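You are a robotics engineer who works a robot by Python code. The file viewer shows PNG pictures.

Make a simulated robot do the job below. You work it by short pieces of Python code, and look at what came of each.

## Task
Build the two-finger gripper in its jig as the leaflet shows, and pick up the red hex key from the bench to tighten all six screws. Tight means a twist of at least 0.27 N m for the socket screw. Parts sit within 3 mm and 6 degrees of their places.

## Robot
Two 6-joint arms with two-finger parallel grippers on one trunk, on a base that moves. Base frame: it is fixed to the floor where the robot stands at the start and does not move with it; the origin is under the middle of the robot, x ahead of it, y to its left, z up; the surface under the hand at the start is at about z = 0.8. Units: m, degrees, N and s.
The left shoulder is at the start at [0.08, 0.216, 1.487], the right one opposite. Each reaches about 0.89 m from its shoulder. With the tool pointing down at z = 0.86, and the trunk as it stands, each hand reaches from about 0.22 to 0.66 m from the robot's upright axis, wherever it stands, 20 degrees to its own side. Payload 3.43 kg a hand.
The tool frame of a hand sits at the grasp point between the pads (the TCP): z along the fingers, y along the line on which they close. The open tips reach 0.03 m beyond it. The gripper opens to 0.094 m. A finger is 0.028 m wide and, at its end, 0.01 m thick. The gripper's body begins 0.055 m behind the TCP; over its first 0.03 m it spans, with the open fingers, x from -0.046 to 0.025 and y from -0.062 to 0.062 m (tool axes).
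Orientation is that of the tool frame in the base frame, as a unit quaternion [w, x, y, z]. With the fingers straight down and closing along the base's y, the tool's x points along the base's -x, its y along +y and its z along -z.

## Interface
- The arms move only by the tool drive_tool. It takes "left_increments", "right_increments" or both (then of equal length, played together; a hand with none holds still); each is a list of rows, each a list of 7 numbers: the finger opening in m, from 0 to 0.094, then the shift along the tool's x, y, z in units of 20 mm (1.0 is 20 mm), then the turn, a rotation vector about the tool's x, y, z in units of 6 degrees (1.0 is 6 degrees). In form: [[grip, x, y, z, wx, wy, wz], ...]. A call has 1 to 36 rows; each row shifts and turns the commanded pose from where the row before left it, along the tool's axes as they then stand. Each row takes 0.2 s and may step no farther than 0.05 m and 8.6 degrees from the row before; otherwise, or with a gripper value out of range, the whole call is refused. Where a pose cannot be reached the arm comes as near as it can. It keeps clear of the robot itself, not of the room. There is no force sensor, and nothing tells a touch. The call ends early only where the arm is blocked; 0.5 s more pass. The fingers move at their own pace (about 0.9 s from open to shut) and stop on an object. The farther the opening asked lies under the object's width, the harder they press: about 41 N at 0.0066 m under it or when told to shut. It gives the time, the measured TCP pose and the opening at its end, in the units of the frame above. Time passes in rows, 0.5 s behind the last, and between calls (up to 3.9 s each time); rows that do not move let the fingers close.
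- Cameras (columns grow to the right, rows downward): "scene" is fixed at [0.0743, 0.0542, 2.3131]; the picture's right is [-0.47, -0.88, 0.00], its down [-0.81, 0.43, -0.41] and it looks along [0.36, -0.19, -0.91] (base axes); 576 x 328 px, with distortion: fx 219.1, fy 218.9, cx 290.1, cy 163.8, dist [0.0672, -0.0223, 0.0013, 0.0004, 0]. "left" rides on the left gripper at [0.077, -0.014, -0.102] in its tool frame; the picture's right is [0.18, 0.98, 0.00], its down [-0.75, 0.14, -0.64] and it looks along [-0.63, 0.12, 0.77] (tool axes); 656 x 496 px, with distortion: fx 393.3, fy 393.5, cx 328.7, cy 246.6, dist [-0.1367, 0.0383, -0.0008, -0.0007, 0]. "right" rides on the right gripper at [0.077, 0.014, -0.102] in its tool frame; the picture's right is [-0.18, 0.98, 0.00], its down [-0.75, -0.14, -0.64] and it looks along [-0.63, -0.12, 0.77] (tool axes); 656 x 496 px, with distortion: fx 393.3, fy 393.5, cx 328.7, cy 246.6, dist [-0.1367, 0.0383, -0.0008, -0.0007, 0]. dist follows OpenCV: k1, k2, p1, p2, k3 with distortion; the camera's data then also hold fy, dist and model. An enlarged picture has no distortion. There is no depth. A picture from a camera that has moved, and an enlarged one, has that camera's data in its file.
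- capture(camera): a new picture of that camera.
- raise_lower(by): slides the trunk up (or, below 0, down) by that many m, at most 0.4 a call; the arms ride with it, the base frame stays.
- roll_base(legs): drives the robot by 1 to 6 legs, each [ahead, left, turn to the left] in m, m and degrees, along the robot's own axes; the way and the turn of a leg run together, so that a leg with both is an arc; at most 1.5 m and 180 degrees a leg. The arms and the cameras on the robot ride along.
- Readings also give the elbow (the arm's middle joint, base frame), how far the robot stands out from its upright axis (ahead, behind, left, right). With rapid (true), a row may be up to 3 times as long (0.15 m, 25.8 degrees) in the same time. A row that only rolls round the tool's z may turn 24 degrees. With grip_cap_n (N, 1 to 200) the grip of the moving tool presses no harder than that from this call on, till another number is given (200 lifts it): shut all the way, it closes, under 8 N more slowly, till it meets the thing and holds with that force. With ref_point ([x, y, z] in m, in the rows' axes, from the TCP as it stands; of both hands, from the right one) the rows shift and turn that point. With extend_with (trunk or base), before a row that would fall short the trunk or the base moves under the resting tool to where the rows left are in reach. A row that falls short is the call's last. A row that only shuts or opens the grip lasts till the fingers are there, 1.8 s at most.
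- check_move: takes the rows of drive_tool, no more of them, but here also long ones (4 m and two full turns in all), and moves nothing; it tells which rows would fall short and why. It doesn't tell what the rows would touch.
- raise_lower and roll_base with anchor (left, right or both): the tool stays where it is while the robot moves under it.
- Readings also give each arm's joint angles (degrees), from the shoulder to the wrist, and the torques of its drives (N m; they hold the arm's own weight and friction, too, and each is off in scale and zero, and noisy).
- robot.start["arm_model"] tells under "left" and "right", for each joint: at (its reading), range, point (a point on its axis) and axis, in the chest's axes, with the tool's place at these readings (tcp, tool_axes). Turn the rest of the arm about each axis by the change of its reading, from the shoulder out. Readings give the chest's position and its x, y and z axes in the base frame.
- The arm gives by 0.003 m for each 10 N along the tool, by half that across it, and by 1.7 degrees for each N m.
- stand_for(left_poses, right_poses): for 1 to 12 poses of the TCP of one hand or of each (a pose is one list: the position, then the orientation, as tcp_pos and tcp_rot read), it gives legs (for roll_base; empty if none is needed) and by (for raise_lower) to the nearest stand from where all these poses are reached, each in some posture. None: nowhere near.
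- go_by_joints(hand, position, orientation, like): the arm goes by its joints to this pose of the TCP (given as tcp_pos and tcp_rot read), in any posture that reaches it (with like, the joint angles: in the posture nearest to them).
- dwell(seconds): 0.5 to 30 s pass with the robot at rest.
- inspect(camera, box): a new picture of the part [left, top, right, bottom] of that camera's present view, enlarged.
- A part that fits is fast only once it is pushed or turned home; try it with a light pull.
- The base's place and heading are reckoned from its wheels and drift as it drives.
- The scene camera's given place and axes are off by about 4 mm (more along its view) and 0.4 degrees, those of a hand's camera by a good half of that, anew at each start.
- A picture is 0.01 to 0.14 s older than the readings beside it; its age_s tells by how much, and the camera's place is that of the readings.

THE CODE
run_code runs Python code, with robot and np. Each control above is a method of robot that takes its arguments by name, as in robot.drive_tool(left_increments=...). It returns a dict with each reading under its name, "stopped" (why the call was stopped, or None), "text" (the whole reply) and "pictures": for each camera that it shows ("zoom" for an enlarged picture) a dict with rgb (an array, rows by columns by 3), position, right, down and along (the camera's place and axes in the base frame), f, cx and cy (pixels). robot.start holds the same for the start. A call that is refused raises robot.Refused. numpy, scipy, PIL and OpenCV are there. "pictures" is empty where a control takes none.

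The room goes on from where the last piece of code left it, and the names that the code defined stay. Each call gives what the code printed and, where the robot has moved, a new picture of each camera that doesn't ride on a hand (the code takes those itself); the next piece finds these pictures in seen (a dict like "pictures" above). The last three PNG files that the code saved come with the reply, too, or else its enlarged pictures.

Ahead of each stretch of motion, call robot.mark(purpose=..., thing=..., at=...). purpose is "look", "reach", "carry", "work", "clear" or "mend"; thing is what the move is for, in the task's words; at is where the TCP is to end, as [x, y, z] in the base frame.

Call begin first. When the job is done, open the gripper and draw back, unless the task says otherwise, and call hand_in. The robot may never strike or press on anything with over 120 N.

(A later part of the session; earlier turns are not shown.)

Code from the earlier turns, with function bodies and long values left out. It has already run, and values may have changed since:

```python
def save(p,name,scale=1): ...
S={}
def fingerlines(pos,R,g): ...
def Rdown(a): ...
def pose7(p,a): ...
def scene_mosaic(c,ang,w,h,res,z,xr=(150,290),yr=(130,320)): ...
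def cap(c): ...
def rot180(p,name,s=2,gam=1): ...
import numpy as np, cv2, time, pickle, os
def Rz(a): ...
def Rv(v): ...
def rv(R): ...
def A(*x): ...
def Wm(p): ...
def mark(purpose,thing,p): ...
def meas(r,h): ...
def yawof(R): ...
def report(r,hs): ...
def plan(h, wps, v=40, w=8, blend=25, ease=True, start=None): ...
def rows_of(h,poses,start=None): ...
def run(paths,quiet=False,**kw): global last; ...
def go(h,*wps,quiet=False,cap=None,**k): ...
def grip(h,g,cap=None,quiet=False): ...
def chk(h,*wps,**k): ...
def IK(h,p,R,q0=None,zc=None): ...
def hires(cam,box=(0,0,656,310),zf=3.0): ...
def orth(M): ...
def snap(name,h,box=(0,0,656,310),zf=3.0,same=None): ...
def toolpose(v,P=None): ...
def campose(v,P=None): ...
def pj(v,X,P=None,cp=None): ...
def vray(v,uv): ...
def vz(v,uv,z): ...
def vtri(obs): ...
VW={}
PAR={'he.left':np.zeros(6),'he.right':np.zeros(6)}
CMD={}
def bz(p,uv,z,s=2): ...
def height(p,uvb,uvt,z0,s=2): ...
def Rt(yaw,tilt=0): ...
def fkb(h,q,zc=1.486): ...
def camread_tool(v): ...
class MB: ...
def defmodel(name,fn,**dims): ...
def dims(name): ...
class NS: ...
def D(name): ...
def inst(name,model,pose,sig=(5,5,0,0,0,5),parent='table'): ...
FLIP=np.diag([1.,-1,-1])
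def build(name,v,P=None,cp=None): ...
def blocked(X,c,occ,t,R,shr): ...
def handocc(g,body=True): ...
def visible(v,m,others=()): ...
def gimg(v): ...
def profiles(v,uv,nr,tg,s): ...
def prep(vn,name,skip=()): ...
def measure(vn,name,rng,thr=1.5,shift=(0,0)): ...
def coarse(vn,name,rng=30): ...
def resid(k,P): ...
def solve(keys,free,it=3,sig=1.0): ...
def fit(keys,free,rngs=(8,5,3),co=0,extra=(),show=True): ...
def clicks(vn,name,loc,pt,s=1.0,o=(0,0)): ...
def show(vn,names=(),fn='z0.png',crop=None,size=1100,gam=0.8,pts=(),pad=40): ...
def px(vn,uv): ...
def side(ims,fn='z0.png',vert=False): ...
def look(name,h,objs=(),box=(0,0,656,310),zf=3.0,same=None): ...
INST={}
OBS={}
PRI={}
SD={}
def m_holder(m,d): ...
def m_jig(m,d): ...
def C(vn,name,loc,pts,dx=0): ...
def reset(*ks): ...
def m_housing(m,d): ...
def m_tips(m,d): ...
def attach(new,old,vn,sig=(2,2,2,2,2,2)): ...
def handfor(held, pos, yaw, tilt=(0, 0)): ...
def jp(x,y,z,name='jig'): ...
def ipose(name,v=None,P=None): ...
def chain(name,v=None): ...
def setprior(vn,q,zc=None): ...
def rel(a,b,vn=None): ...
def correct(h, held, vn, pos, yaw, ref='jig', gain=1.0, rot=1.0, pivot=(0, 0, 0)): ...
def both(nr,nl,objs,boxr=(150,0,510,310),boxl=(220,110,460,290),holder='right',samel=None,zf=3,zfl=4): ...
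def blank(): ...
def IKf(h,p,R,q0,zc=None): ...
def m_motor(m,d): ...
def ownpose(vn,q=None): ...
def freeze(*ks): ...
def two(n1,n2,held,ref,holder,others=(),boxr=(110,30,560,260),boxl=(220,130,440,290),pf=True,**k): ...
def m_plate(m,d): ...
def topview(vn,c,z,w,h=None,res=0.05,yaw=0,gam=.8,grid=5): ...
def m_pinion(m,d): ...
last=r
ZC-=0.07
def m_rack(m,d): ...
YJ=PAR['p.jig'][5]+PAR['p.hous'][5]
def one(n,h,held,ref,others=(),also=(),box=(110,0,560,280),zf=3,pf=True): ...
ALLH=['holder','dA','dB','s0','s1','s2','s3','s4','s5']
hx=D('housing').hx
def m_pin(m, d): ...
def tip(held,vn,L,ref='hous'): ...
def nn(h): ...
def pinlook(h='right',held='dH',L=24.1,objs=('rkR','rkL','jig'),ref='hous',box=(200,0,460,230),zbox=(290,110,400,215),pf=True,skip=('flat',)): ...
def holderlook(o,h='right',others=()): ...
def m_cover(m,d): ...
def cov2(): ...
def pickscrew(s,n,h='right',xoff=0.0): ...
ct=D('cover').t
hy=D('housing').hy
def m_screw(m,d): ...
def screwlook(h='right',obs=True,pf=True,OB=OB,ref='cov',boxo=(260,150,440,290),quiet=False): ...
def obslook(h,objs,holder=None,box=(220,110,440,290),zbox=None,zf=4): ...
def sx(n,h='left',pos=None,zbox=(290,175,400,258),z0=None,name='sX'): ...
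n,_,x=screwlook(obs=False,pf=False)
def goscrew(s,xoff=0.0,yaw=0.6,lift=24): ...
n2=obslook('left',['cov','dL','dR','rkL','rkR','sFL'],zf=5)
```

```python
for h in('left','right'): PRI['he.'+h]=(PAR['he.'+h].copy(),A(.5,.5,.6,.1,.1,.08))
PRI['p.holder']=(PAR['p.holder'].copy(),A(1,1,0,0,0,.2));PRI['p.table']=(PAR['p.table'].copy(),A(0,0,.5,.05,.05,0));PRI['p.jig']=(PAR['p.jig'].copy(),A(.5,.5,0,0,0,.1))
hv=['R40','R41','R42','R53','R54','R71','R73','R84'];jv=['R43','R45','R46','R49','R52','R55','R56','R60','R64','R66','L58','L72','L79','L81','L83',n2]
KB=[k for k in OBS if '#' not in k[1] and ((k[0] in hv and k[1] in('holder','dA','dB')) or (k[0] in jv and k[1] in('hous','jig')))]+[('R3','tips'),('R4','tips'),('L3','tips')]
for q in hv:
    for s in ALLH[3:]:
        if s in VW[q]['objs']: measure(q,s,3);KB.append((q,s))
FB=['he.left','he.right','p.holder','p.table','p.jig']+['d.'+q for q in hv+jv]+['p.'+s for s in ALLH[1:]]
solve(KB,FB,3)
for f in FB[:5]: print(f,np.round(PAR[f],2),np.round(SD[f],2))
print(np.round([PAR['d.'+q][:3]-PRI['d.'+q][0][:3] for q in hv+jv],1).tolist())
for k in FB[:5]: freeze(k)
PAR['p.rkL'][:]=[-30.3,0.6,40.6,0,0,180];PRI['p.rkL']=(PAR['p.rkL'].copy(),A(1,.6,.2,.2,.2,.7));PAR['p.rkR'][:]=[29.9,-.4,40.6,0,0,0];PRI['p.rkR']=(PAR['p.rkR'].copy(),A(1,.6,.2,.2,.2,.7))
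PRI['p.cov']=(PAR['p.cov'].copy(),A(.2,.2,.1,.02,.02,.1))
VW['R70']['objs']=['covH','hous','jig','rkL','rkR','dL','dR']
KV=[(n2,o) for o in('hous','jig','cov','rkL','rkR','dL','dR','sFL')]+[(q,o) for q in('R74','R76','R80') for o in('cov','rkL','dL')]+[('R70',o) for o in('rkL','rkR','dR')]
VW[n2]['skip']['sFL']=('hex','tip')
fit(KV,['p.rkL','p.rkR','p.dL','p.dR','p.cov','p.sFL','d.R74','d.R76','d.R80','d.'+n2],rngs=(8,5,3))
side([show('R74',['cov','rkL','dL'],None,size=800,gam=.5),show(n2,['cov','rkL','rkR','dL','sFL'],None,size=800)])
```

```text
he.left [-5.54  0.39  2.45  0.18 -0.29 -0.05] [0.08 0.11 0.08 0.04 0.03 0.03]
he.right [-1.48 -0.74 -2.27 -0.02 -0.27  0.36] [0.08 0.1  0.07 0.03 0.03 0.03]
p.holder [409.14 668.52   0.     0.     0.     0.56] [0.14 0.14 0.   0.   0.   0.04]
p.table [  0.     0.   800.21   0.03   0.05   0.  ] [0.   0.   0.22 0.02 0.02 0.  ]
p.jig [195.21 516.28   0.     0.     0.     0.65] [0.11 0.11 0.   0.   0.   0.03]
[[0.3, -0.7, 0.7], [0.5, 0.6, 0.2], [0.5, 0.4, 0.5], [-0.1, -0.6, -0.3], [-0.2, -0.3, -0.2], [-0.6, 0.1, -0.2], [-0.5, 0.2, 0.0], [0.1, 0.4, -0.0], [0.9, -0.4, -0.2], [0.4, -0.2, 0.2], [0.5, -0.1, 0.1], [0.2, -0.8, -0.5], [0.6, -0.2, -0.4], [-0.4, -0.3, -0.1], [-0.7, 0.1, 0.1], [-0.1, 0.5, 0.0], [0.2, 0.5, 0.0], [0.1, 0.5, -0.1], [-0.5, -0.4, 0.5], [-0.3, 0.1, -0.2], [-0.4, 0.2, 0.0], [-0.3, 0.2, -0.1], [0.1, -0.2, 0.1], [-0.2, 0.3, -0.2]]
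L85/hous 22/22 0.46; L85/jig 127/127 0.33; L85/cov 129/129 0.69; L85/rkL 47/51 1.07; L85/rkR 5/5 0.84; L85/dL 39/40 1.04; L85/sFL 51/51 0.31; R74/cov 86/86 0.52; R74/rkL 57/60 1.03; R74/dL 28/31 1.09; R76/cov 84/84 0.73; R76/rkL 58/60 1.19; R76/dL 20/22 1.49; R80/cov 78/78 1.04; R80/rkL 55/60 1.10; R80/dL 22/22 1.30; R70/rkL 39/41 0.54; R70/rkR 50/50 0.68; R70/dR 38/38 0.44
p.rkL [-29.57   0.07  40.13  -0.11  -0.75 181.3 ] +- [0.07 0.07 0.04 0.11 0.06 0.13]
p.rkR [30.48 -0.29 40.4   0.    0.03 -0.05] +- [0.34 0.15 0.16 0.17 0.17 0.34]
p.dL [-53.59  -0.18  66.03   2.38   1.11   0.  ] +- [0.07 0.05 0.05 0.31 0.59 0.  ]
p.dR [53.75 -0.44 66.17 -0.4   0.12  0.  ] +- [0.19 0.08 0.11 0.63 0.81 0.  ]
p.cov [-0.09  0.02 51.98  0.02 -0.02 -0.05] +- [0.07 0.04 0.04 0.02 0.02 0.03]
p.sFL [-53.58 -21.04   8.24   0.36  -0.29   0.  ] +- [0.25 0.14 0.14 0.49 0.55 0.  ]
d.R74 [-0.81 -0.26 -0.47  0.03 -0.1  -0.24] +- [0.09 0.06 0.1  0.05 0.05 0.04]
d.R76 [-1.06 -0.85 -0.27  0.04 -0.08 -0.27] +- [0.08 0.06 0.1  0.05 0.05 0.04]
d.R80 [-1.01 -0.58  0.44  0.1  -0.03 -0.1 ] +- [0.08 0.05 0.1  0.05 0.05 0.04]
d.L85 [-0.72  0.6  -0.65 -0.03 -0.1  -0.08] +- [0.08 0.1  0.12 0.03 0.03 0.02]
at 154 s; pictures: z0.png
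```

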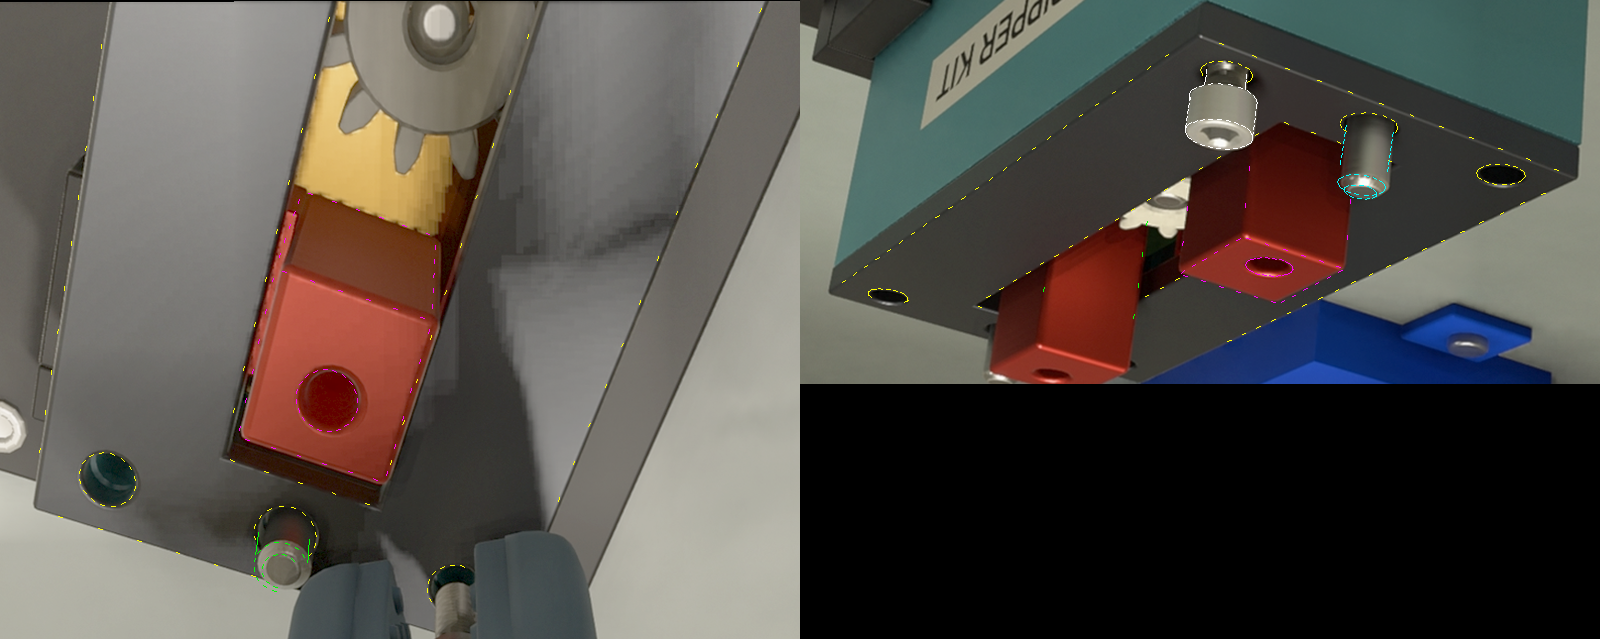

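```python
for k in('p.rkL','p.rkR','p.dL','p.dR','p.cov'): freeze(k)
PAR['p.dL'][3:5]*=.5
OB=['cov','hous','sH','rkR','rkL','dL','dR','jig','sFL']
def ownlook(h,held,L,refs=('cov','rkL','rkR','dL','dR','jig'),box=(150,0,510,260),zbox=(280,110,400,215),pf=True,ref='cov',skip=('hex','tip')):
    n=nn(h);objs=[o for o in OB if o!='sH']+[held];look(n,h,objs,box=box,zf=3.5);look(n+'z',h,objs,box=zbox,zf=6,same=n)
    for q in(n,n+'z'): VW[q]['skip']={held:skip,'jig':('wall',),'rkL':('bar','teeth'),'rkR':('bar','teeth'),**{o:('hex','tip') for o in objs if INST[o][0]=='screw' and o!=held}}
    KK=[(n,o) for o in refs]
    fit(KK,['d.'+n],rngs=(12,7,4,3),show=False)
    if pf: fit([(n+'z',held)],['p.'+held],rngs=(6,3),show=False)
    r=np.concatenate([abs(resid(k,PAR)) for k in KK if k in OBS and len(OBS[k]['idx'])])
    x=tip(held,n,L,ref);print(n,'tip',np.round(x,2),'d',np.round(PAR['d.'+n],2),'vs fk',np.round((PAR['d.'+n]-PRI['d.'+n][0])[:3],1),'res %.2f/%d'%(np.median(r),len(r)),'held',np.round(PAR['p.'+held],2));return n,x
def carryscrew(pos,ztop,yaw,ref='cov',h='right',up=22):
    tg=jp(*pos,ztop+2.5+16,ref);Rw=Rt(YJ+yaw);w=dict(p=tg-Rw@FLIP@PAR['p.sH'][:3]+A(0.7,0.6,0),R=Rw)
    mark('carry','screw',w['p'])
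    p0=CMD[h][0];u=(w['p']-p0)*A(1,1,0);u/=np.linalg.norm(u)
    go(h,dict(p=p0+A(0,0,16),v=9),dict(p=p0+u*18+A(0,0,w['p'][2]+up-8-p0[2])),dict(p=w['p']-u*14+A(0,0,up),R=Rw),dict(p=w['p']+A(0,0,8),v=14),dict(**w,v=4),dict(n=3),blend=15)
nh=holderlook('s0')
pickscrew('s0',nh,xoff=3.0);PRI['p.sH']=(PAR['p.sH'].copy(),A(.15,.1,.15,.7,.7,0))
carryscrew((-hx,hy),ct,0)
n,x=ownlook('right','sH',16)
side([show(n,['cov','rkL','dL'],None,size=700,gam=.6),show(n+'z',['cov','sH'],None,size=700,gam=.6)])
```

```text
R86 rel [  2.27  -0.6  -30.77  -0.63   0.33  -0.12] d [0.12 0.09 0.1  0.11 0.24 0.07]
r t=155.3 cmd [353.7 688.  851.3] yaw 0.6 d [1.1 0.1 0.6] dr [0.17 0.19 0.15] g 7.7 q [-6.0, 17.2, 0.0, 74.9, 0.2, -91.9, -74.0] tq [-0.44, 17.15, -0.85, 4.71, 0.04, -0.08, 0.02] chest 1416
R87 rel [  3.11   0.45 -29.82  -0.64   0.33  -0.14] d [-0.21 -0.52 -0.86  0.11  0.24  0.1 ]
r t=159.0 cmd [138.9 536.9 912.5] yaw 0.6 d [-0.1  0.2 -0.3] dr [-0.04  0.11 -0.1 ] g 7.6 q [-39.3, 16.2, 0.0, 87.2, 0.1, -103.4, -40.6] tq [-0.29, 16.21, -0.49, 4.51, 0.13, -0.12, -0.05] chest 1416
R88 tip [-53.5   21.99   6.55] d [-0.62 -0.26 -0.72  0.08  0.11  0.06] vs fk [-0.6  0.1  0.4] res 0.83/210 held [  3.14   0.05 -29.82   1.77  -0.25   0.  ]
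at 159 s; pictures: scene, z0.png
```

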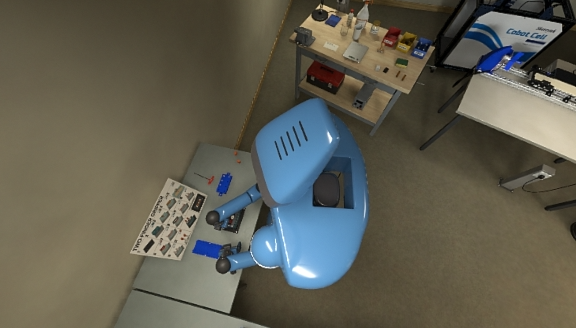

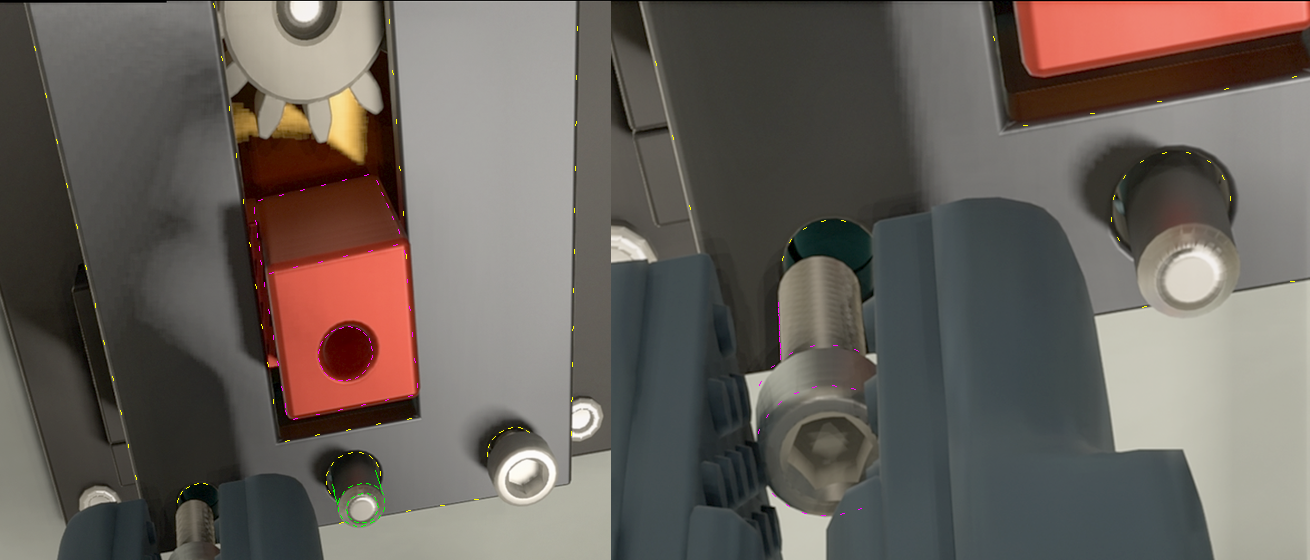

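```python
def insertscrew(x,pos,h='right',zstop=-7.75,gain=.85):
    e=A(*pos)-x[:2];assert np.hypot(*e)<1.8,e
    p=CMD[h][0]+Rz(YJ)@A(*(e*gain),0);pb=p-A(0,0,x[2]-zstop)
    mark('work','screw',pb)
    go(h,dict(p=p,n=2),dict(p=p-A(0,0,9),v=2.2),dict(p=pb-A(0,0,1.0),v=2.5),ease=False,blend=5);return pb
pb=insertscrew(x,(-hx,hy))
n,x=ownlook('right','sH',16,pf=False)
show(n+'z',['cov','sH'],size=600,gam=.6)
```

```text
r t=161.0 cmd [138.8 536.1 897.2] yaw 0.6 d [0.6 2.5 1.9] dr [-0.26  0.02  0.01] g 7.6 q [-39.3, 16.1, 0.0, 85.0, 0.2, -101.1, -40.6] tq [-0.74, 15.97, -0.72, 3.26, 0.2, 0.19, -0.03] chest 1416
R89 tip [-53.23  21.4   -7.28] d [-0.19  0.16  0.75 -0.16  0.21  0.03] vs fk [ 0.4 -0.3 -0.1] res 0.62/171 held [  3.14   0.05 -29.82   1.77  -0.25   0.  ]
at 161 s; pictures: scene, z0.png
```

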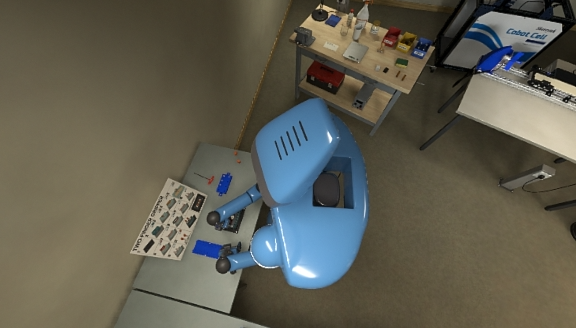

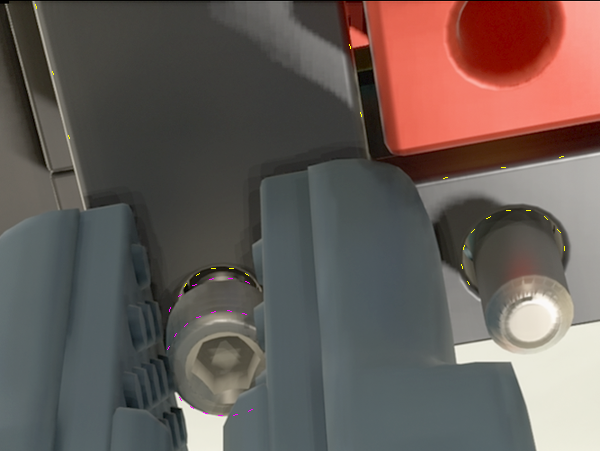

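```python
def releasescrew(name,pos,z=8.25,parent='cov',h='right',g=12):
    mark('clear','screw',CMD[h][0]+A(0,0,25))
    go(h,dict(p=CMD[h][0]+A(0,0,1.0),n=1),ease=False,quiet=True);grip(h,g,quiet=True)
    inst(name,'screw',(*pos,z,0,0,0),(.3,.3,.5,1,1,0),parent);OB.append(name)
releasescrew('sBL',(-hx,hy))
nh=goscrew('s1',-2.5)
pickscrew('s1',nh,xoff=-2.5);PRI['p.sH']=(PAR['p.sH'].copy(),A(.15,.1,.15,.7,.7,0))
carryscrew((hx,hy),ct,0,up=16)
n,x=ownlook('right','sH',16)
side([show(n,['cov','rkR','dR','jig'],None,size=800,gam=.6),show(n+'z',['cov','sH'],None,size=700,gam=.6)])
```

```text
r t=165.9 cmd [394.9 688.5 851. ] yaw 0.6 d [-0.3  2.4  0.4] dr [-0.17 -0.19  0.19] g 19.2 q [-1.1, 15.9, 0.0, 76.7, -0.1, -92.7, -79.0] tq [-1.18, 15.74, -1.02, 4.52, 0.04, -0.09, 0.01] chest 1416
R90 rel [ -2.75  -0.66 -29.83  -0.07   0.17  -0.18] d [-0.69  0.58 -0.47 -0.03 -0.06  0.14]
r t=167.1 cmd [394.7 688.  851. ] yaw 0.6 d [ 1.   1.4 -0.1] dr [-0.17 -0.19  0.19] g 7.3 q [-1.1, 15.8, 0.0, 77.0, -0.1, -92.9, -79.0] tq [-1.21, 16.42, -0.86, 4.3, 0.07, -0.08, 0.0] chest 1416
R91 rel [ -2.95   0.17 -30.08  -0.06   0.19  -0.2 ] d [-0.32  0.26 -0.22 -0.04 -0.08  0.15]
r t=170.4 cmd [252.2 538.1 912.7] yaw 0.6 d [ 0.6  0.7 -0.3] dr [-0.17 -0.19  0.16] g 7.3 q [-28.1, 4.0, 0.0, 103.4, 0.0, -107.5, -52.0] tq [-0.63, 12.44, -0.85, 4.85, 0.02, -0.14, -0.11] chest 1416
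R92 tip [53.87 21.49  6.97] d [-0.32 -0.43 -0.43  0.02 -0.1   0.15] vs fk [ 0.3 -0.3  0.2] res 0.64/165 held [ -3.19   0.05 -29.96   0.84  -0.17   0.  ]
at 170 s; pictures: scene, z0.png
```

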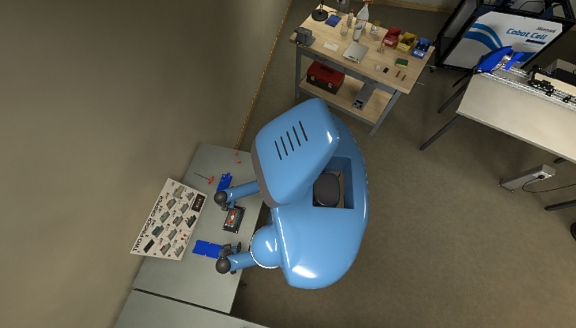

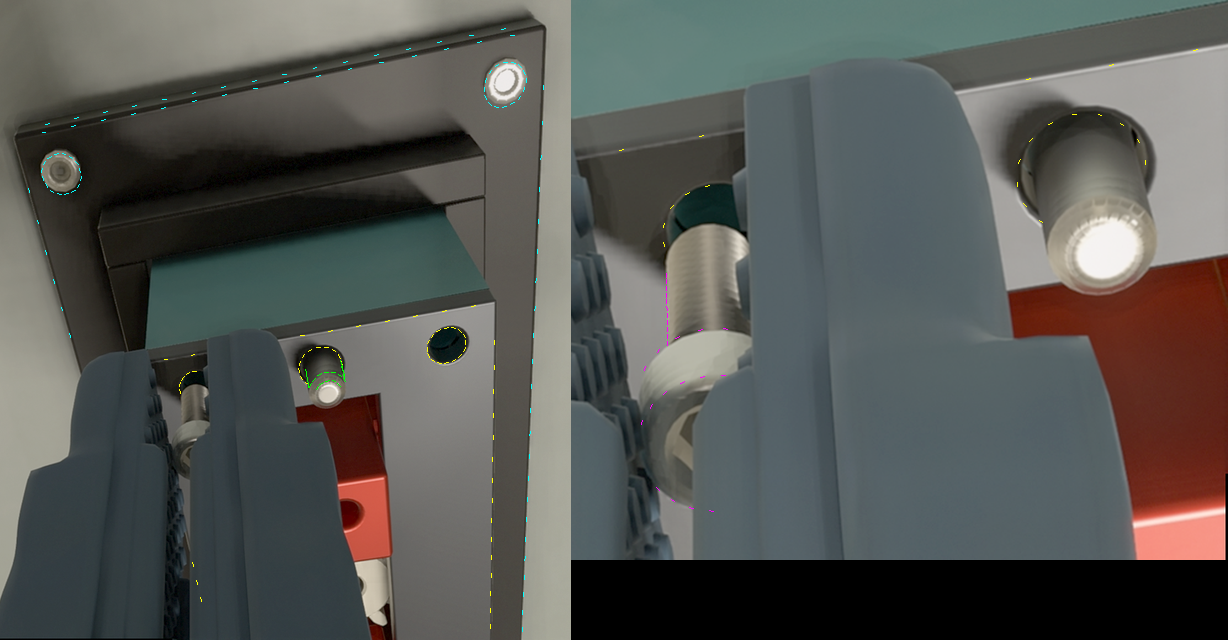

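```python
pb=insertscrew(x,(hx,hy))
n,x=ownlook('right','sH',16,pf=False);im1=show(n+'z',['cov','sH'],None,size=500,gam=.6)
assert x[2]<-6.5
releasescrew('sBR',(hx,hy))
nh=goscrew('s2',-2.5)
pickscrew('s2',nh,xoff=-2.5);PRI['p.sH']=(PAR['p.sH'].copy(),A(.15,.1,.15,.7,.7,0))
carryscrew((hx,-hy),ct,0,up=18)
n,x=ownlook('right','sH',16)
side([im1,show(n,['cov','rkR','dR','jig'],None,size=700,gam=.6),show(n+'z',['cov','sH'],None,size=600,gam=.6)])
```

```text
r t=172.5 cmd [252.  537.7 897. ] yaw 0.6 d [0.7 0.3 0.7] dr [-0.32 -0.12  0.12] g 7.3 q [-28.1, 3.6, 0.0, 101.2, 0.1, -105.1, -52.0] tq [-0.32, 11.09, -0.86, 3.61, 0.07, 0.15, -0.03] chest 1416
R93 tip [53.92 21.15 -7.54] d [-0.11 -0.17  0.78 -0.23 -0.17  0.21] vs fk [0.1 0.4 0.6] res 0.48/119 held [ -3.19   0.05 -29.96   0.84  -0.17   0.  ]
r t=177.5 cmd [430.  688.8 851.2] yaw 0.6 d [-0.1  1.7 -0.6] dr [0.11 0.04 0.04] g 19.2 q [3.3, 14.7, 0.0, 78.4, 0.0, -93.1, -83.5] tq [-0.46, 15.95, -1.06, 4.49, 0.06, -0.1, 0.02] chest 1418
R94 rel [ -2.9   -0.02 -29.61  -0.06   0.18  -0.21] d [-0.48 -0.12 -0.7   0.1   0.04  0.17]
r t=178.5 cmd [430.  688.8 851.2] yaw 0.6 d [-0.1  1.8 -0.8] dr [0.11 0.04 0.04] g 7.5 q [3.3, 14.8, 0.0, 78.3, 0.0, -93.0, -83.5] tq [-1.07, 16.24, -1.04, 4.92, 0.07, -0.18, -0.02] chest 1418
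R95 rel [ -2.86  -0.15 -29.47  -0.14   0.15  -0.22] d [-0.5  -0.04 -0.84  0.18  0.07  0.17]
r t=182.2 cmd [252.5 496.  912.1] yaw 0.6 d [1.1 0.6 0. ] dr [0.07 0.15 0.27] g 7.5 q [-32.4, -1.1, 0.0, 109.3, 0.0, -108.1, -47.8] tq [-0.64, 10.53, -0.93, 4.25, 0.05, -0.11, 0.0] chest 1418
R96 tip [ 53.93 -20.7    6.95] d [ 0.18  0.1  -0.42 -0.03  0.29  0.26] vs fk [ 0.4  0.3 -0.5] res 0.51/104 held [ -3.03  -0.09 -29.39  -0.73   0.6    0.  ]
at 182 s; pictures: scene, z0.png
```

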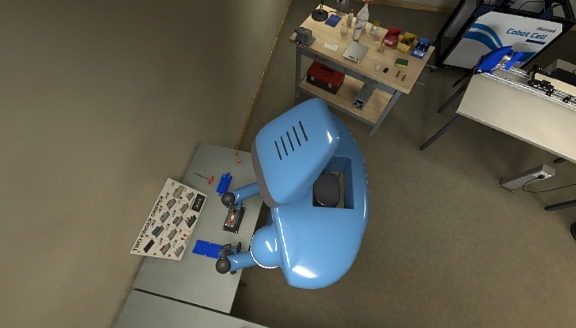

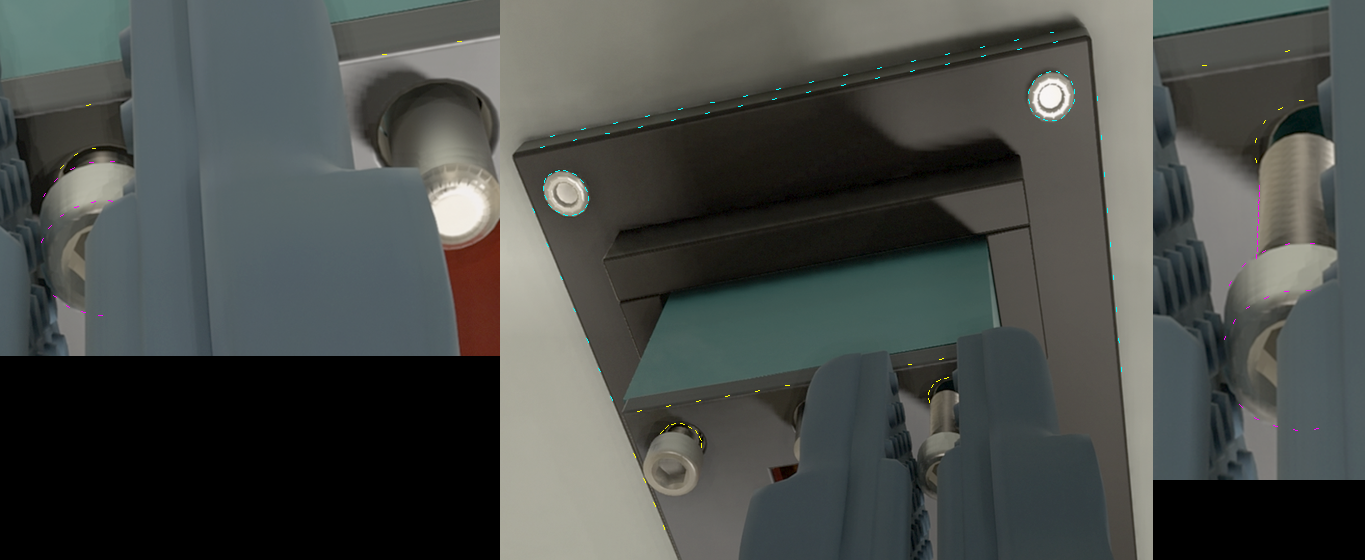

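```python
PRI['p.hous']=(PAR['p.hous'].copy(),A(.5,.5,.01,.01,.01,.3))
VW[n]['skip']['hous']=('top','pocket','floor','bore','pin1','pin-1','hole11','hole1-1','hole-11','hole-1-1')
fit([(n,'jig'),(n,'cov'),(n,'sBR'),(n,'hous'),(n+'z','cov')],['d.'+n,'p.hous'],rngs=(14,8,4,3))
x=tip('sH',n,16,'cov');print(x)
im1=show(n+'z',['cov','sH'],None,size=600,gam=.6)
pb=insertscrew(x,(hx,-hy))
n,x=ownlook('right','sH',16,pf=False,refs=('cov','sBR','dR','rkR'))
side([im1,show(n,['cov','sBR','jig'],None,size=700,gam=.6),show(n+'z',['cov','sH'],None,size=600,gam=.6)])
```

```text
R96/jig 81/81 0.40; R96/cov 25/25 0.92; R96/sBR 31/32 0.76; R96/hous 8/8 0.09; R96z/cov 7/7 1.05
d.R96 [-0.22 -0.28 -0.56  0.11  0.09  0.27] +- [0.1  0.1  0.11 0.05 0.05 0.03]
p.hous [-0.61 -0.13  7.1  -0.02 -0.01 -0.63] +- [0.07 0.1  0.01 0.01 0.01 0.07]
[ 54.5008 -20.6733   6.8015]
r t=184.3 cmd [251.8 495.7 896.5] yaw 0.6 d [1.4 0.2 1.5] dr [ 0.19 -0.17  0.16] g 7.5 q [-32.6, -1.4, 0.0, 107.0, -0.2, -105.5, -47.5] tq [-1.73, 10.66, -0.82, 3.29, 0.62, 0.33, 0.01] chest 1418
R97 tip [ 53.78 -21.02  -7.72] d [-0.3  -0.37  0.48  0.21 -0.06  0.16] vs fk [ 0.  -0.6 -0.6] res 0.64/47 held [ -3.03  -0.09 -29.39  -0.73   0.6    0.  ]
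at 184 s; pictures: scene, z0.png
```

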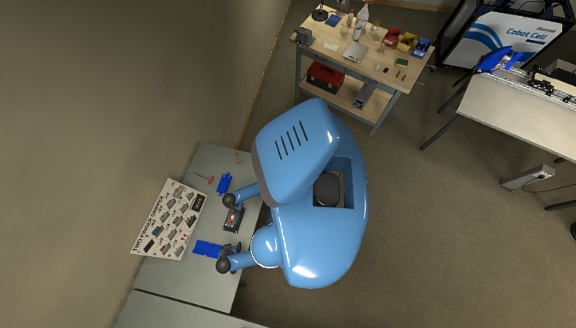

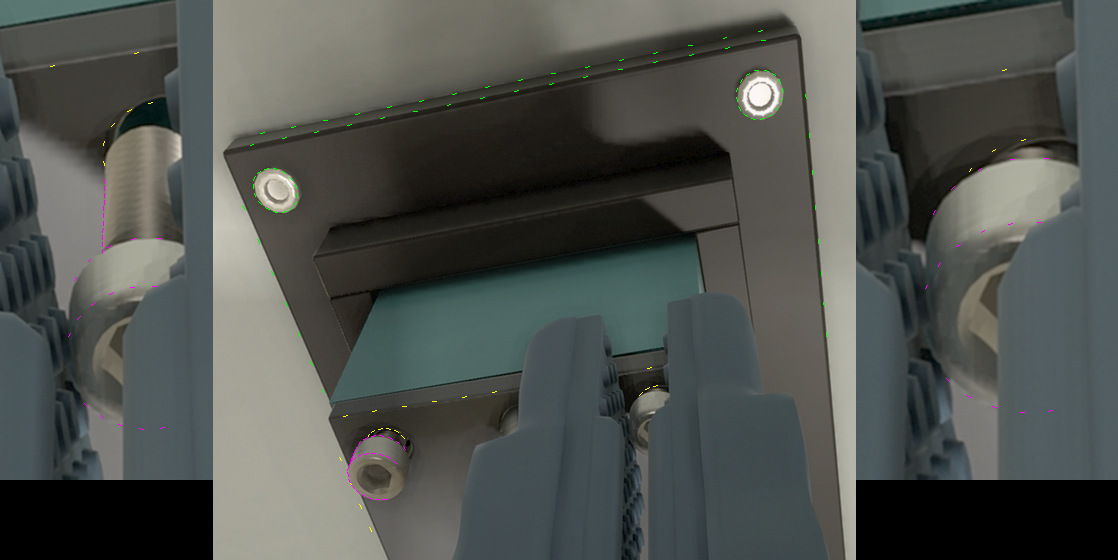

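```python
releasescrew('sFR',(hx,-hy))
a=show('R2',[],None,crop=[100,500,480,930],size=900);b=show('R1',[],None,crop=[270,480,600,830],size=700)
save(S['b'],'z1.png',1);side([a,b])
```

```text
at 186 s; pictures: scene, z1.png, z0.png
```

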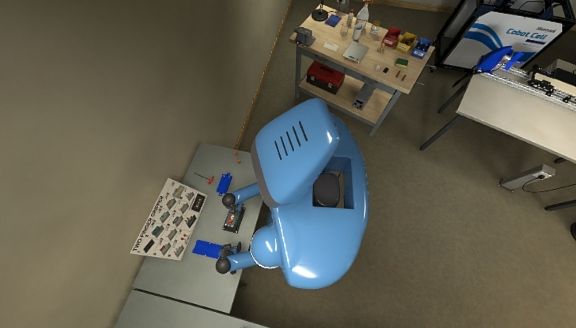

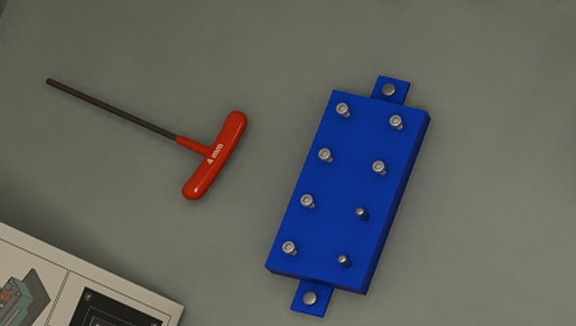

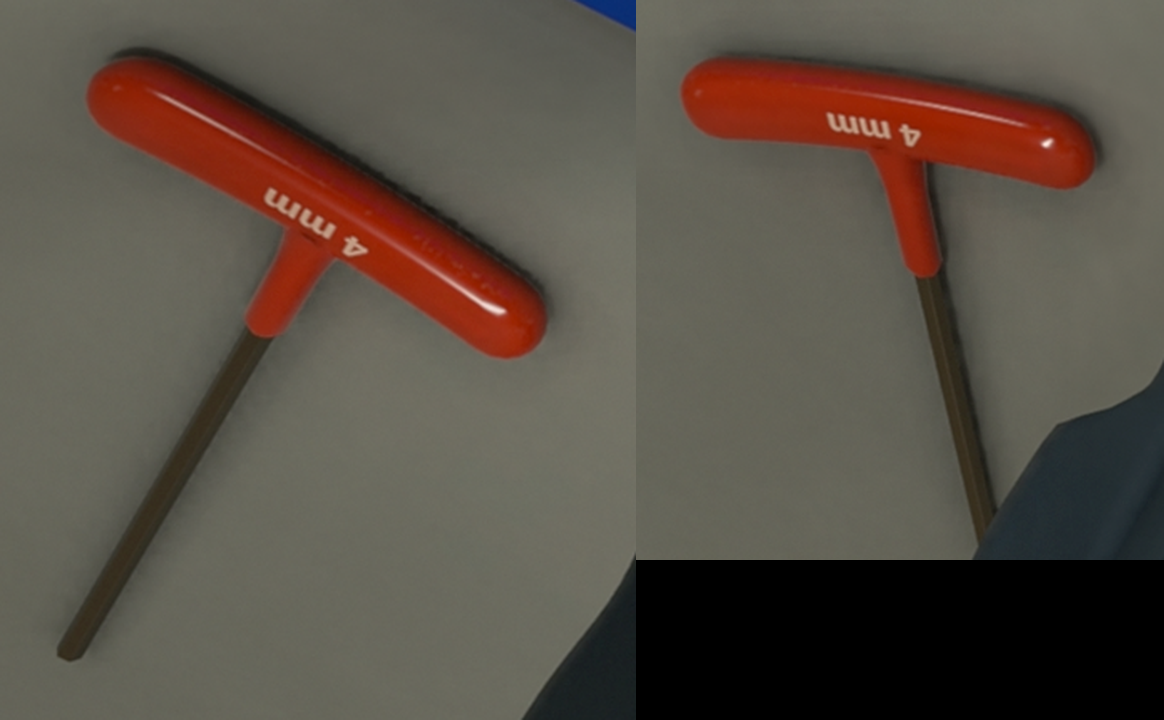

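```python
def m_key(m,d):
    # origin at the tip, z toward the handle, x along the handle
    cam=m.cam;e=cam[:2]/(np.linalg.norm(cam[:2])+1e-9);e=A(-e[1],e[0])
    m.cur='shaft'
    V=np.array([[d.rs*np.cos(np.radians(60*k+d.ph)),d.rs*np.sin(np.radians(60*k+d.ph))] for k in range(6)])
    pr=(V@e)/(np.linalg.norm(cam[:2])-V@A(e[1],-e[0]))
    for k in(pr.argmin(),pr.argmax()): m.line((*V[k],0),(*V[k],d.Ls),20,.03)
    m.cur='tip'
    for k in range(6): m.line((*V[k],0),(*V[(k+1)%6],0),3,.25)
    m.ocyl(0,0,d.rs*.85,0,d.Ls)
    m.cur='neck'
    for s in(-1,1): m.line((*(s*e*d.r0),d.Ls+2),(*(s*e*d.r1),d.L-d.rh-2),6)
    m.ocyl(0,0,d.r0,d.Ls,d.L)
    m.cur='handle';xs=np.linspace(-d.a,d.a,15);Cc=np.stack([xs,0*xs,d.L-d.sag*(xs/d.a)**2],1);T=np.stack([1+0*xs,0*xs,-2*d.sag*xs/d.a**2],1);T/=np.linalg.norm(T,axis=1)[:,None]
    Vw=cam-Cc;Vw/=np.linalg.norm(Vw,axis=1)[:,None];N=np.cross(T,Vw);N/=np.linalg.norm(N,axis=1)[:,None];rr=(d.rh-d.tp*(xs/d.a)**2)[:,None]
    for s in(-1,1): m.add(Cc+s*rr*N,T)
    m.cur='ends'
    for i,s in((0,-1),(-1,1)):
        M=np.cross(Vw[i],N[i]);M*=np.sign(M@T[i])*s;t=np.linspace(-1.2,1.2,9)[:,None]
        m.add(Cc[i]+rr[i]*(np.cos(t)*M+np.sin(t)*N[i]),-np.sin(t)*M+np.cos(t)*N[i])
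    k=(d.rh-d.tp)*.68;m.obox(-d.a-k,d.a+k,-k,k,d.L-d.sag*.6-k*.8,d.L-d.sag*.6+k*.8)
defmodel('key',m_key,L=(105,5),Ls=(76,5),rs=(2.31,.02),ph=(0,0),r0=(3.3,.5),r1=(4.3,.7),a=(28,2),rh=(7.5,1),sag=(2,1.5),tp=(0,.5))
tipp=vz(VW['R2'],px('R2',(70,652)),802.3);e1=vtri([(VW['R2'],px('R2',(130,98))),(VW['R1'],px('R1',(722-636,97)))]);e2=vtri([(VW['R2'],px('R2',(503,316))),(VW['R1'],px('R1',(1056-636,148)))]);nk=vtri([(VW['R2'],px('R2',(264,322))),(VW['R1'],px('R1',(924-636,265)))])
print(tipp,e1,e2,nk)
hc=(e1[0]+e2[0])/2;zk=(hc-tipp);Lk=np.linalg.norm(zk);zk/=Lk;xk=e1[0]-e2[0];xk-=zk*(xk@zk);xk/=np.linalg.norm(xk);Rk=np.stack([xk,np.cross(zk,xk),zk],1)
def pose6(t,R):
    z=R[:,2];ax=np.cross(A(0,0,1),z);tl=ax/(np.linalg.norm(ax)+1e-12)*np.degrees(np.arccos(np.clip(z[2],-1,1)));return (*t,tl[0],tl[1],yawof(Rv(tl).T@R))
PAR['m.key'][[0,1,6]]=[Lk+1.5,np.linalg.norm(nk[0]-tipp),np.linalg.norm(e1[0]-e2[0])/2]
inst('key0','key',pose6(tipp,Rk),(3,3,.4,3,3,3),None)
fit([('R2','key0'),('R1','key0'),('R40','key0')],['p.key0','m.key'],rngs=(10,6,4,3))
t,R=ipose('key0');print(t,R,t+R[:,2]*D('key').L)
side([show('R2',['key0'],None,size=800),show('R1',['key0'],None,size=700)]);os.remove('z1.png')
```

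```text
[436.3456 912.4028 802.3   ] (array([441.2668, 766.7755, 805.5725]), [array([ 3.1, -0.8]), array([-1.9,  1.7])]) (array([382.7557, 776.4148, 806.1286]), [array([ 0.7, -0.2]), array([-0.4,  0.5])]) (array([416.8464, 801.776 , 805.2202]), [array([ 0.7, -0.2]), array([-0.4,  0.4])])
R2/key0 110/110 0.36; R1/key0 57/57 0.40; R40/key0 26/27 0.43
p.key0 [436.37 911.85 802.53  87.35 -15.53 -10.21] +- [0.16 0.56 0.36 0.16 0.07 0.13]
m.key {'L': 144.49, 'Ls': 80.51, 'rs': 2.3, 'ph': 0.0, 'r0': 1.96, 'r1': 3.73, 'a': 28.57, 'rh': 6.97, 'sag': 2.07, 'tp': -0.23} +- [0.61 4.76 0.02 0.   0.2  0.12 0.11 0.05 0.1  0.09]
[436.3721 911.8541 802.5293] [[ 0.9845  0.0061 -0.1751]
 [-0.1751  0.0217 -0.9843]
 [-0.0022  0.9997  0.0224]] [411.0797 769.6364 805.7675]
at 186 s; pictures: z0.png
```

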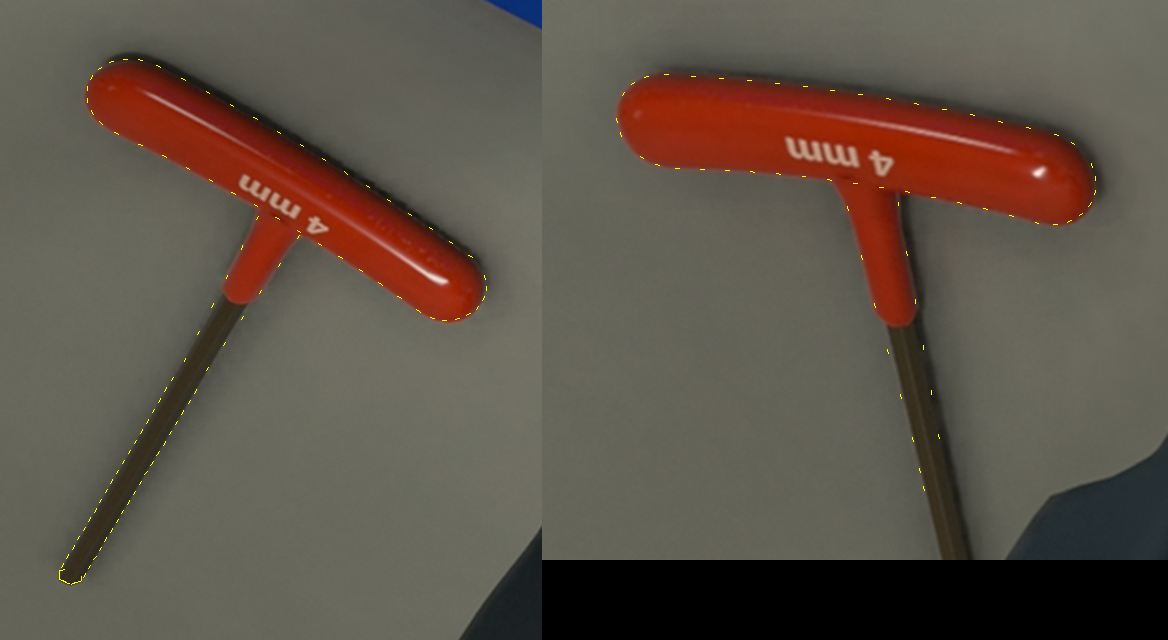

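```python
PAR['m.key'][[1,4,5]]=[111,2.9,3.9];PRI['m.key']=(PAR['m.key'].copy(),A(2,1,.02,0,.4,.5,1,.5,1,.3))
fit([('R2','key0'),('R1','key0'),('R40','key0')],['p.key0','m.key'],rngs=(4,3))
tk,Rk=ipose('key0');Lk=D('key').L;gp=tk+Rk[:,2]*(Lk-58);yk=np.degrees(np.arctan2(Rk[1,2],Rk[0,2]));print(gp,yk)
for zc in(1.416,1.376,1.361): print(zc,IK('right',A(gp[0],gp[1],831),Rt(yk),zc=zc))
for nm,pos in dict(FL=(-hx,-hy),BL=(-hx,hy),FR=(hx,-hy),fl=(-32,0),fr=(32,0)).items():
    p=jp(*pos,0,'cov');print(nm,[(z,IK('left',A(p[0],p[1],z),Rt(-90),zc=1.508)) for z in(1020,1045)])
def Rside(psi,up=True):
    z=A(np.cos(np.radians(psi)),np.sin(np.radians(psi)),0);x=A(0,0,1 if up else -1);return np.stack([x,np.cross(z,x),z],1)
for K in((330,520),(350,560),(330,470)):
    for psi in(180,160,140,120):
        R=Rside(psi);p=A(*K,926)-R[:,2]*26;print(K,psi,IK('right',p,R,q0=[10,0,0,80,70,-70,-70],zc=1.508),IK('right',p,R,q0=[10,0,0,80,-70,-70,70],zc=1.508),IK('left',A(*K,1025),Rt(psi+90),zc=1.508,q0=[-40,10,0,90,0,-100,30]))
```

```text
R2/key0 109/109 0.29; R1/key0 69/69 0.31; R40/key0 24/27 0.35
p.key0 [436.52 912.46 802.22  87.19 -15.52 -10.26] +- [0.16 0.52 0.34 0.16 0.07 0.14]
m.key {'L': 145.18, 'Ls': 111.01, 'rs': 2.28, 'ph': 0.0, 'r0': 2.84, 'r1': 3.66, 'a': 28.54, 'rh': 6.96, 'sag': 2.05, 'tp': -0.21} +- [0.57 1.   0.02 0.   0.13 0.15 0.11 0.05 0.1  0.09]
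[421.2504 826.6588 804.3991] -100.09244965803376
1.416 (array([  4.3,  50.8,   0. ,  12.5,  -0. , -60.9,  16.6]), 10.1)
1.376 (array([  4.3,  46.4,   0. ,  28.7,  -0. , -75.1,  16.6]), 0.0)
1.361 (array([  4.3,  44.2,   0. ,  35.9,  -0. , -80.1,  16.6]), 0.0)
FL [(1020, (array([ -23.9,   -1.1,    0. ,  112.2,   -0. , -111.1,   13.2]), 0.0)), (1045, (array([ -23.9,   -0.3,    0. ,  115.8,    0. , -115. ,   13.2]), 1.8))]
BL [(1020, (array([ -22.5,    5.2,    0. ,  104.9,   -0. , -110.1,   11.8]), 0.0)), (1045, (array([ -22.5,    6.2,    0. ,  108.3,    0. , -114.5,   11.8]), 0.0))]
FR [(1020, (array([ -39.9,    4.9,    0. ,  105.3,    0. , -110.2,   29.2]), 0.0)), (1045, (array([ -39.9,    5.9,    0. ,  108.6,    0. , -114.6,   29.2]), 0.0))]
fl [(1020, (array([ -26.5,    2.8,    0. ,  107.7,    0. , -110.6,   15.7]), 0.0)), (1045, (array([ -26.5,    3.9,    0. ,  111.1,    0. , -115. ,   15.7]), 0.1))]
fr [(1020, (array([ -35.6,    6.2,    0. ,  103.6,    0. , -109.8,   24.9]), 0.0)), (1045, (array([ -35.6,    7.3,    0. ,  106.9,    0. , -114.2,   24.9]), 0.0))]
(330, 520) 180 (array([  25.7,    2.8,    0. ,   49.8,   80.7, -101.9,   51.7]), 0.0) (array([  25.7,    2.8,    0. ,   49.8,   80.7, -101.9,   51.7]), 0.0) (array([ -47.6,   15.2,    0. ,   92.6,    0. , -107.8,   36.9]), 0.0)
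(330, 520) 160 (array([ 27.7, -10.2,   0. ,  63.6,  91.8, -87.6,  53.4]), 0.0) (array([ 27.7, -10.2,   0. ,  63.6,  91.8, -87.6,  53.4]), 0.0) (array([ -47.6,   15.2,    0. ,   92.7,    0. , -107.8,   16.9]), 0.0)
(330, 520) 140 (array([ 19.6, -20.7,   0. ,  71.3, 110.9, -66.5,  46.2]), 0.0) (array([ 19.6, -20.7,   0. ,  71.3, 110.9, -66.5,  46.2]), 0.0) (array([ -47.6,   15.2,    0. ,   92.7,    0. , -107.8,   -3.1]), 0.0)
(330, 520) 120 (array([-10.7, -26. ,   0. ,  74.2, 164. , -42.7,  11.9]), 7.5) (array([-10.7, -26. ,   0. ,  74.2, 164. , -42.7,  11.9]), 7.5) (array([ -47.6,   15.2,    0. ,   92.7,    0. , -107.8,  -23.1]), 0.0)
(350, 560) 180 (array([  27.3,   12.2,    0. ,   36.8,   79. , -102.5,   47.9]), 0.0) (array([  27.3,   12.2,    0. ,   36.8,   79. , -102.5,   47.9]), 0.0) (array([ -46.7,   22.2,    0. ,   82.2,    0. , -104.4,   35.9]), 0.0)
(350, 560) 160 (array([ 29.4,  -3.4,   0. ,  57. ,  90.8, -88.9,  53.6]), 0.0) (array([ 29.4,  -3.4,   0. ,  57. ,  90.8, -88.9,  53.6]), 0.0) (array([ -46.7,   22.2,    0. ,   82.2,    0. , -104.4,   15.9]), 0.0)
(350, 560) 140 (array([ 24.2, -15. ,   0. ,  67.5, 106.9, -69.2,  49.4]), 0.0) (array([ 24.2, -15. ,   0. ,  67.5, 106.9, -69.2,  49.4]), 0.0) (array([ -46.7,   22.2,    0. ,   82.2,    0. , -104.4,   -4.1]), 0.0)
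(350, 560) 120 (array([  0.1, -22.1,   0. ,  72.1, 151.3, -43.7,  21.6]), 0.0) (array([  0.1, -22.1,   0. ,  72.1, 151.3, -43.7,  21.6]), 0.0) (array([ -46.7,   22.2,    0. ,   82.2,    0. , -104.4,  -24.1]), 0.0)
(330, 470) 180 (array([  28.9,   -5.4,    0. ,   59. ,   79. , -104.5,   52.3]), 0.0) (array([  28.9,   -5.4,    0. ,   59. ,   79. , -104.5,   52.3]), 0.0) (array([ -51.8,    9.2,    0. ,  100.8,    0. , -110. ,   41.1]), 0.0)
(330, 470) 160 (array([ 33. , -16.8,   0. ,  68.8,  88.6, -91.8,  52. ]), 0.0) (array([ 33. , -16.8,   0. ,  68.8,  88.6, -91.8,  52. ]), 0.0) (array([ -51.8,    9.1,    0. ,  100.8,    0. , -110. ,   21.1]), 0.0)
(330, 470) 140 (array([ 25.2, -26.7,   0. ,  74.2, 107.8, -71.5,  44.6]), 0.0) (array([ 25.2, -26.7,   0. ,  74.2, 107.8, -71.5,  44.6]), 0.0) (array([ -51.8,    9.1,    0. ,  100.8,    0. , -110. ,    1.1]), 0.0)
(330, 470) 120 (array([-12.8, -31. ,   0. ,  75.9, 164. , -46. ,  11.2]), 18.3) (array([-12.8, -31. ,   0. ,  75.9, 164. , -46. ,  11.2]), 18.3) (array([ -51.8,    9.1,    0. ,  100.8,    0. , -110. ,  -18.9]), 0.0)
at 186 s; pictures: none, as the robot has not moved
```

```python
w=dict(p=A(gp[0],gp[1],935),R=Rt(yk),g=20)
mark('reach','hex key',[gp[0],gp[1],831])
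go('right',dict(p=CMD['right'][0]+A(0,0,24),v=10),dict(p=CMD['right'][0]+A(12,25,38),g=16),w,blend=15)
def trunk(by,**k):
    global last,ZC
    r=robot.raise_lower(by=by/1000,**k);last=r;ZC+=by/1000
    if not k:
        for h in CMD: CMD[h]=(CMD[h][0]+A(0,0,by),CMD[h][1])
    report(r,['left','right'])
na=nn('right');look(na,'right',['key0'],box=(150,0,510,300))
trunk(-50)
nb=nn('right');look(nb,'right',['key0'],box=(150,0,510,300))
KK_=[('R2','key0'),('R1','key0'),('R40','key0'),(na,'key0'),(nb,'key0')]
fit(KK_[3:],['d.'+na,'d.'+nb],rngs=(10,5),show=False)
fit(KK_,['p.key0','m.key','d.'+na,'d.'+nb,'d.R1','d.R2'],rngs=(4,3))
print(PRI['d.'+nb][0])
show(nb,['key0'],size=1000)
```

```text
r t=190.0 cmd [421.3 826.7 935. ] yaw -100.1 d [1.1 0.5 0.5] dr [ 0.2  -0.11  0.02] g 19.1 q [4.2, 41.0, 0.0, 50.9, -0.1, -91.6, 16.6] tq [-0.9, 23.04, -0.95, 4.68, -0.03, -0.19, 0.04] chest 1418
l t=191.2 cmd [ 25. 440. 875.] yaw -155.0 d [-0.1  1.4  1. ] dr [-0.04 -0.08 -0.04] g 80.5 q [16.2, -13.4, 0.0, 119.8, 27.1, -105.7, -84.4] tq [-0.06, 4.94, 0.32, 6.67, 0.41, 0.08, -0.03] chest 1366
r t=191.2 cmd [421.3 826.7 885. ] yaw -100.1 d [1.7 0.8 0.9] dr [ 0.3  -0.17  0.13] g 19.1 q [4.2, 41.0, 0.0, 51.0, -0.1, -91.7, 16.6] tq [-0.51, 23.1, -1.22, 4.0, 0.09, 0.1, -0.04] chest 1366
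R2/key0 108/108 0.30; R1/key0 70/70 0.25; R40/key0 22/27 0.30; R98/key0 69/77 0.43; R99/key0 79/90 0.58
p.key0 [436.41 912.64 802.19  87.2  -15.5  -10.33] +- [0.23 0.42 0.34 0.14 0.06 0.14]
m.key {'L': 145.36, 'Ls': 110.99, 'rs': 2.25, 'ph': 0.0, 'r0': 2.96, 'r1': 3.79, 'a': 28.85, 'rh': 6.94, 'sag': 2.05, 'tp': -0.14} +- [0.39 1.   0.01 0.   0.07 0.06 0.09 0.04 0.06 0.06]
d.R98 [-0.09 -0.02  0.52  0.29 -0.06  0.01] +- [0.22 0.2  0.3  0.06 0.06 0.04]
d.R99 [-0.23 -0.2   0.9   0.29 -0.05  0.02] +- [0.2  0.17 0.26 0.06 0.06 0.04]
d.R1 [-0.11  0.15  0.04 -0.    0.03  0.01] +- [0.29 0.28 0.31 0.05 0.05 0.05]
d.R2 [-0.23 -0.3   0.29  0.21  0.23  0.11] +- [0.26 0.31 0.3  0.05 0.05 0.04]
[-0.177  -0.0536  1.0007  0.2926 -0.053   0.0094]
at 191 s; pictures: scene, z0.png
```

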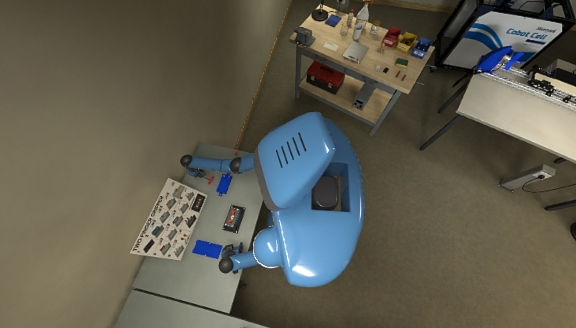

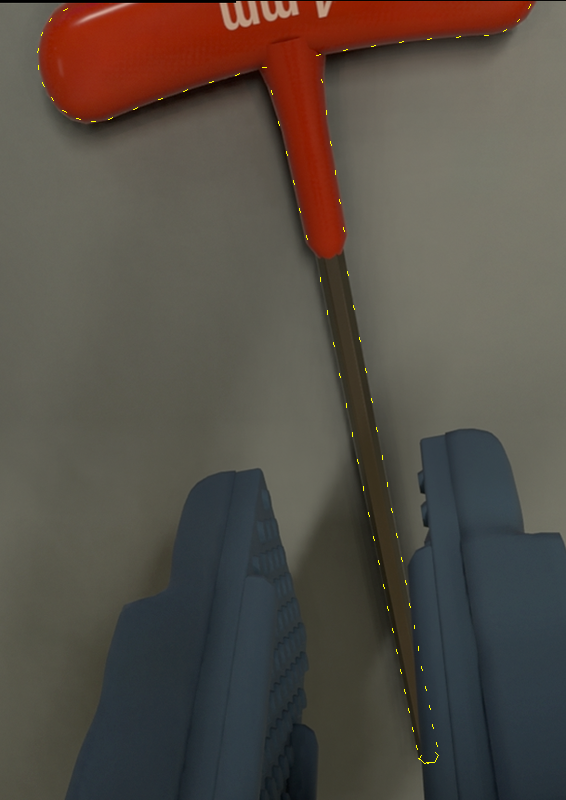

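```python
freeze('m.key')
tk,Rk=ipose('key0');Lk=D('key').L;gp=tk+Rk[:,2]*(Lk-58);yk=np.degrees(np.arctan2(Rk[1,2],Rk[0,2]))
g=A(gp[0]+.2,gp[1],831.3)
go('right',dict(p=g+A(0,0,12),R=Rt(yk),g=16),dict(p=g,v=5),dict(n=1),v=20)
n=nn('right');look(n,'right',['key0'],box=(150,0,510,300))
fit([(n,'key0')],['d.'+n],rngs=(10,5,3));print(toolpose(VW[n])[0],PRI['d.'+n][0],(gp-toolpose(VW[n])[0])@toolpose(VW[n])[1])
show(n,['key0'],size=800)
```

```text
r t=193.1 cmd [421.3 826.7 831.3] yaw -100.1 d [0.9 0.6 0.5] dr [ 0.2  -0.11  0.12] g 16.3 q [4.2, 44.1, 0.0, 35.3, -0.2, -79.2, 16.6] tq [-0.7, 24.85, -1.02, 3.77, 0.09, 0.0, 0.06] chest 1366
R100/key0 68/74 0.65
d.R100 [-0.32 -0.44 -0.    0.22 -0.14  0.05] +- [0.04 0.04 0.15 0.06 0.06 0.03]
[421.0072 826.211  831.2992] [ 0.0992 -0.5014  0.6141  0.213  -0.1492  0.0343] [-0.3409  0.0056 26.9179]
at 193 s; pictures: scene, z0.png
```

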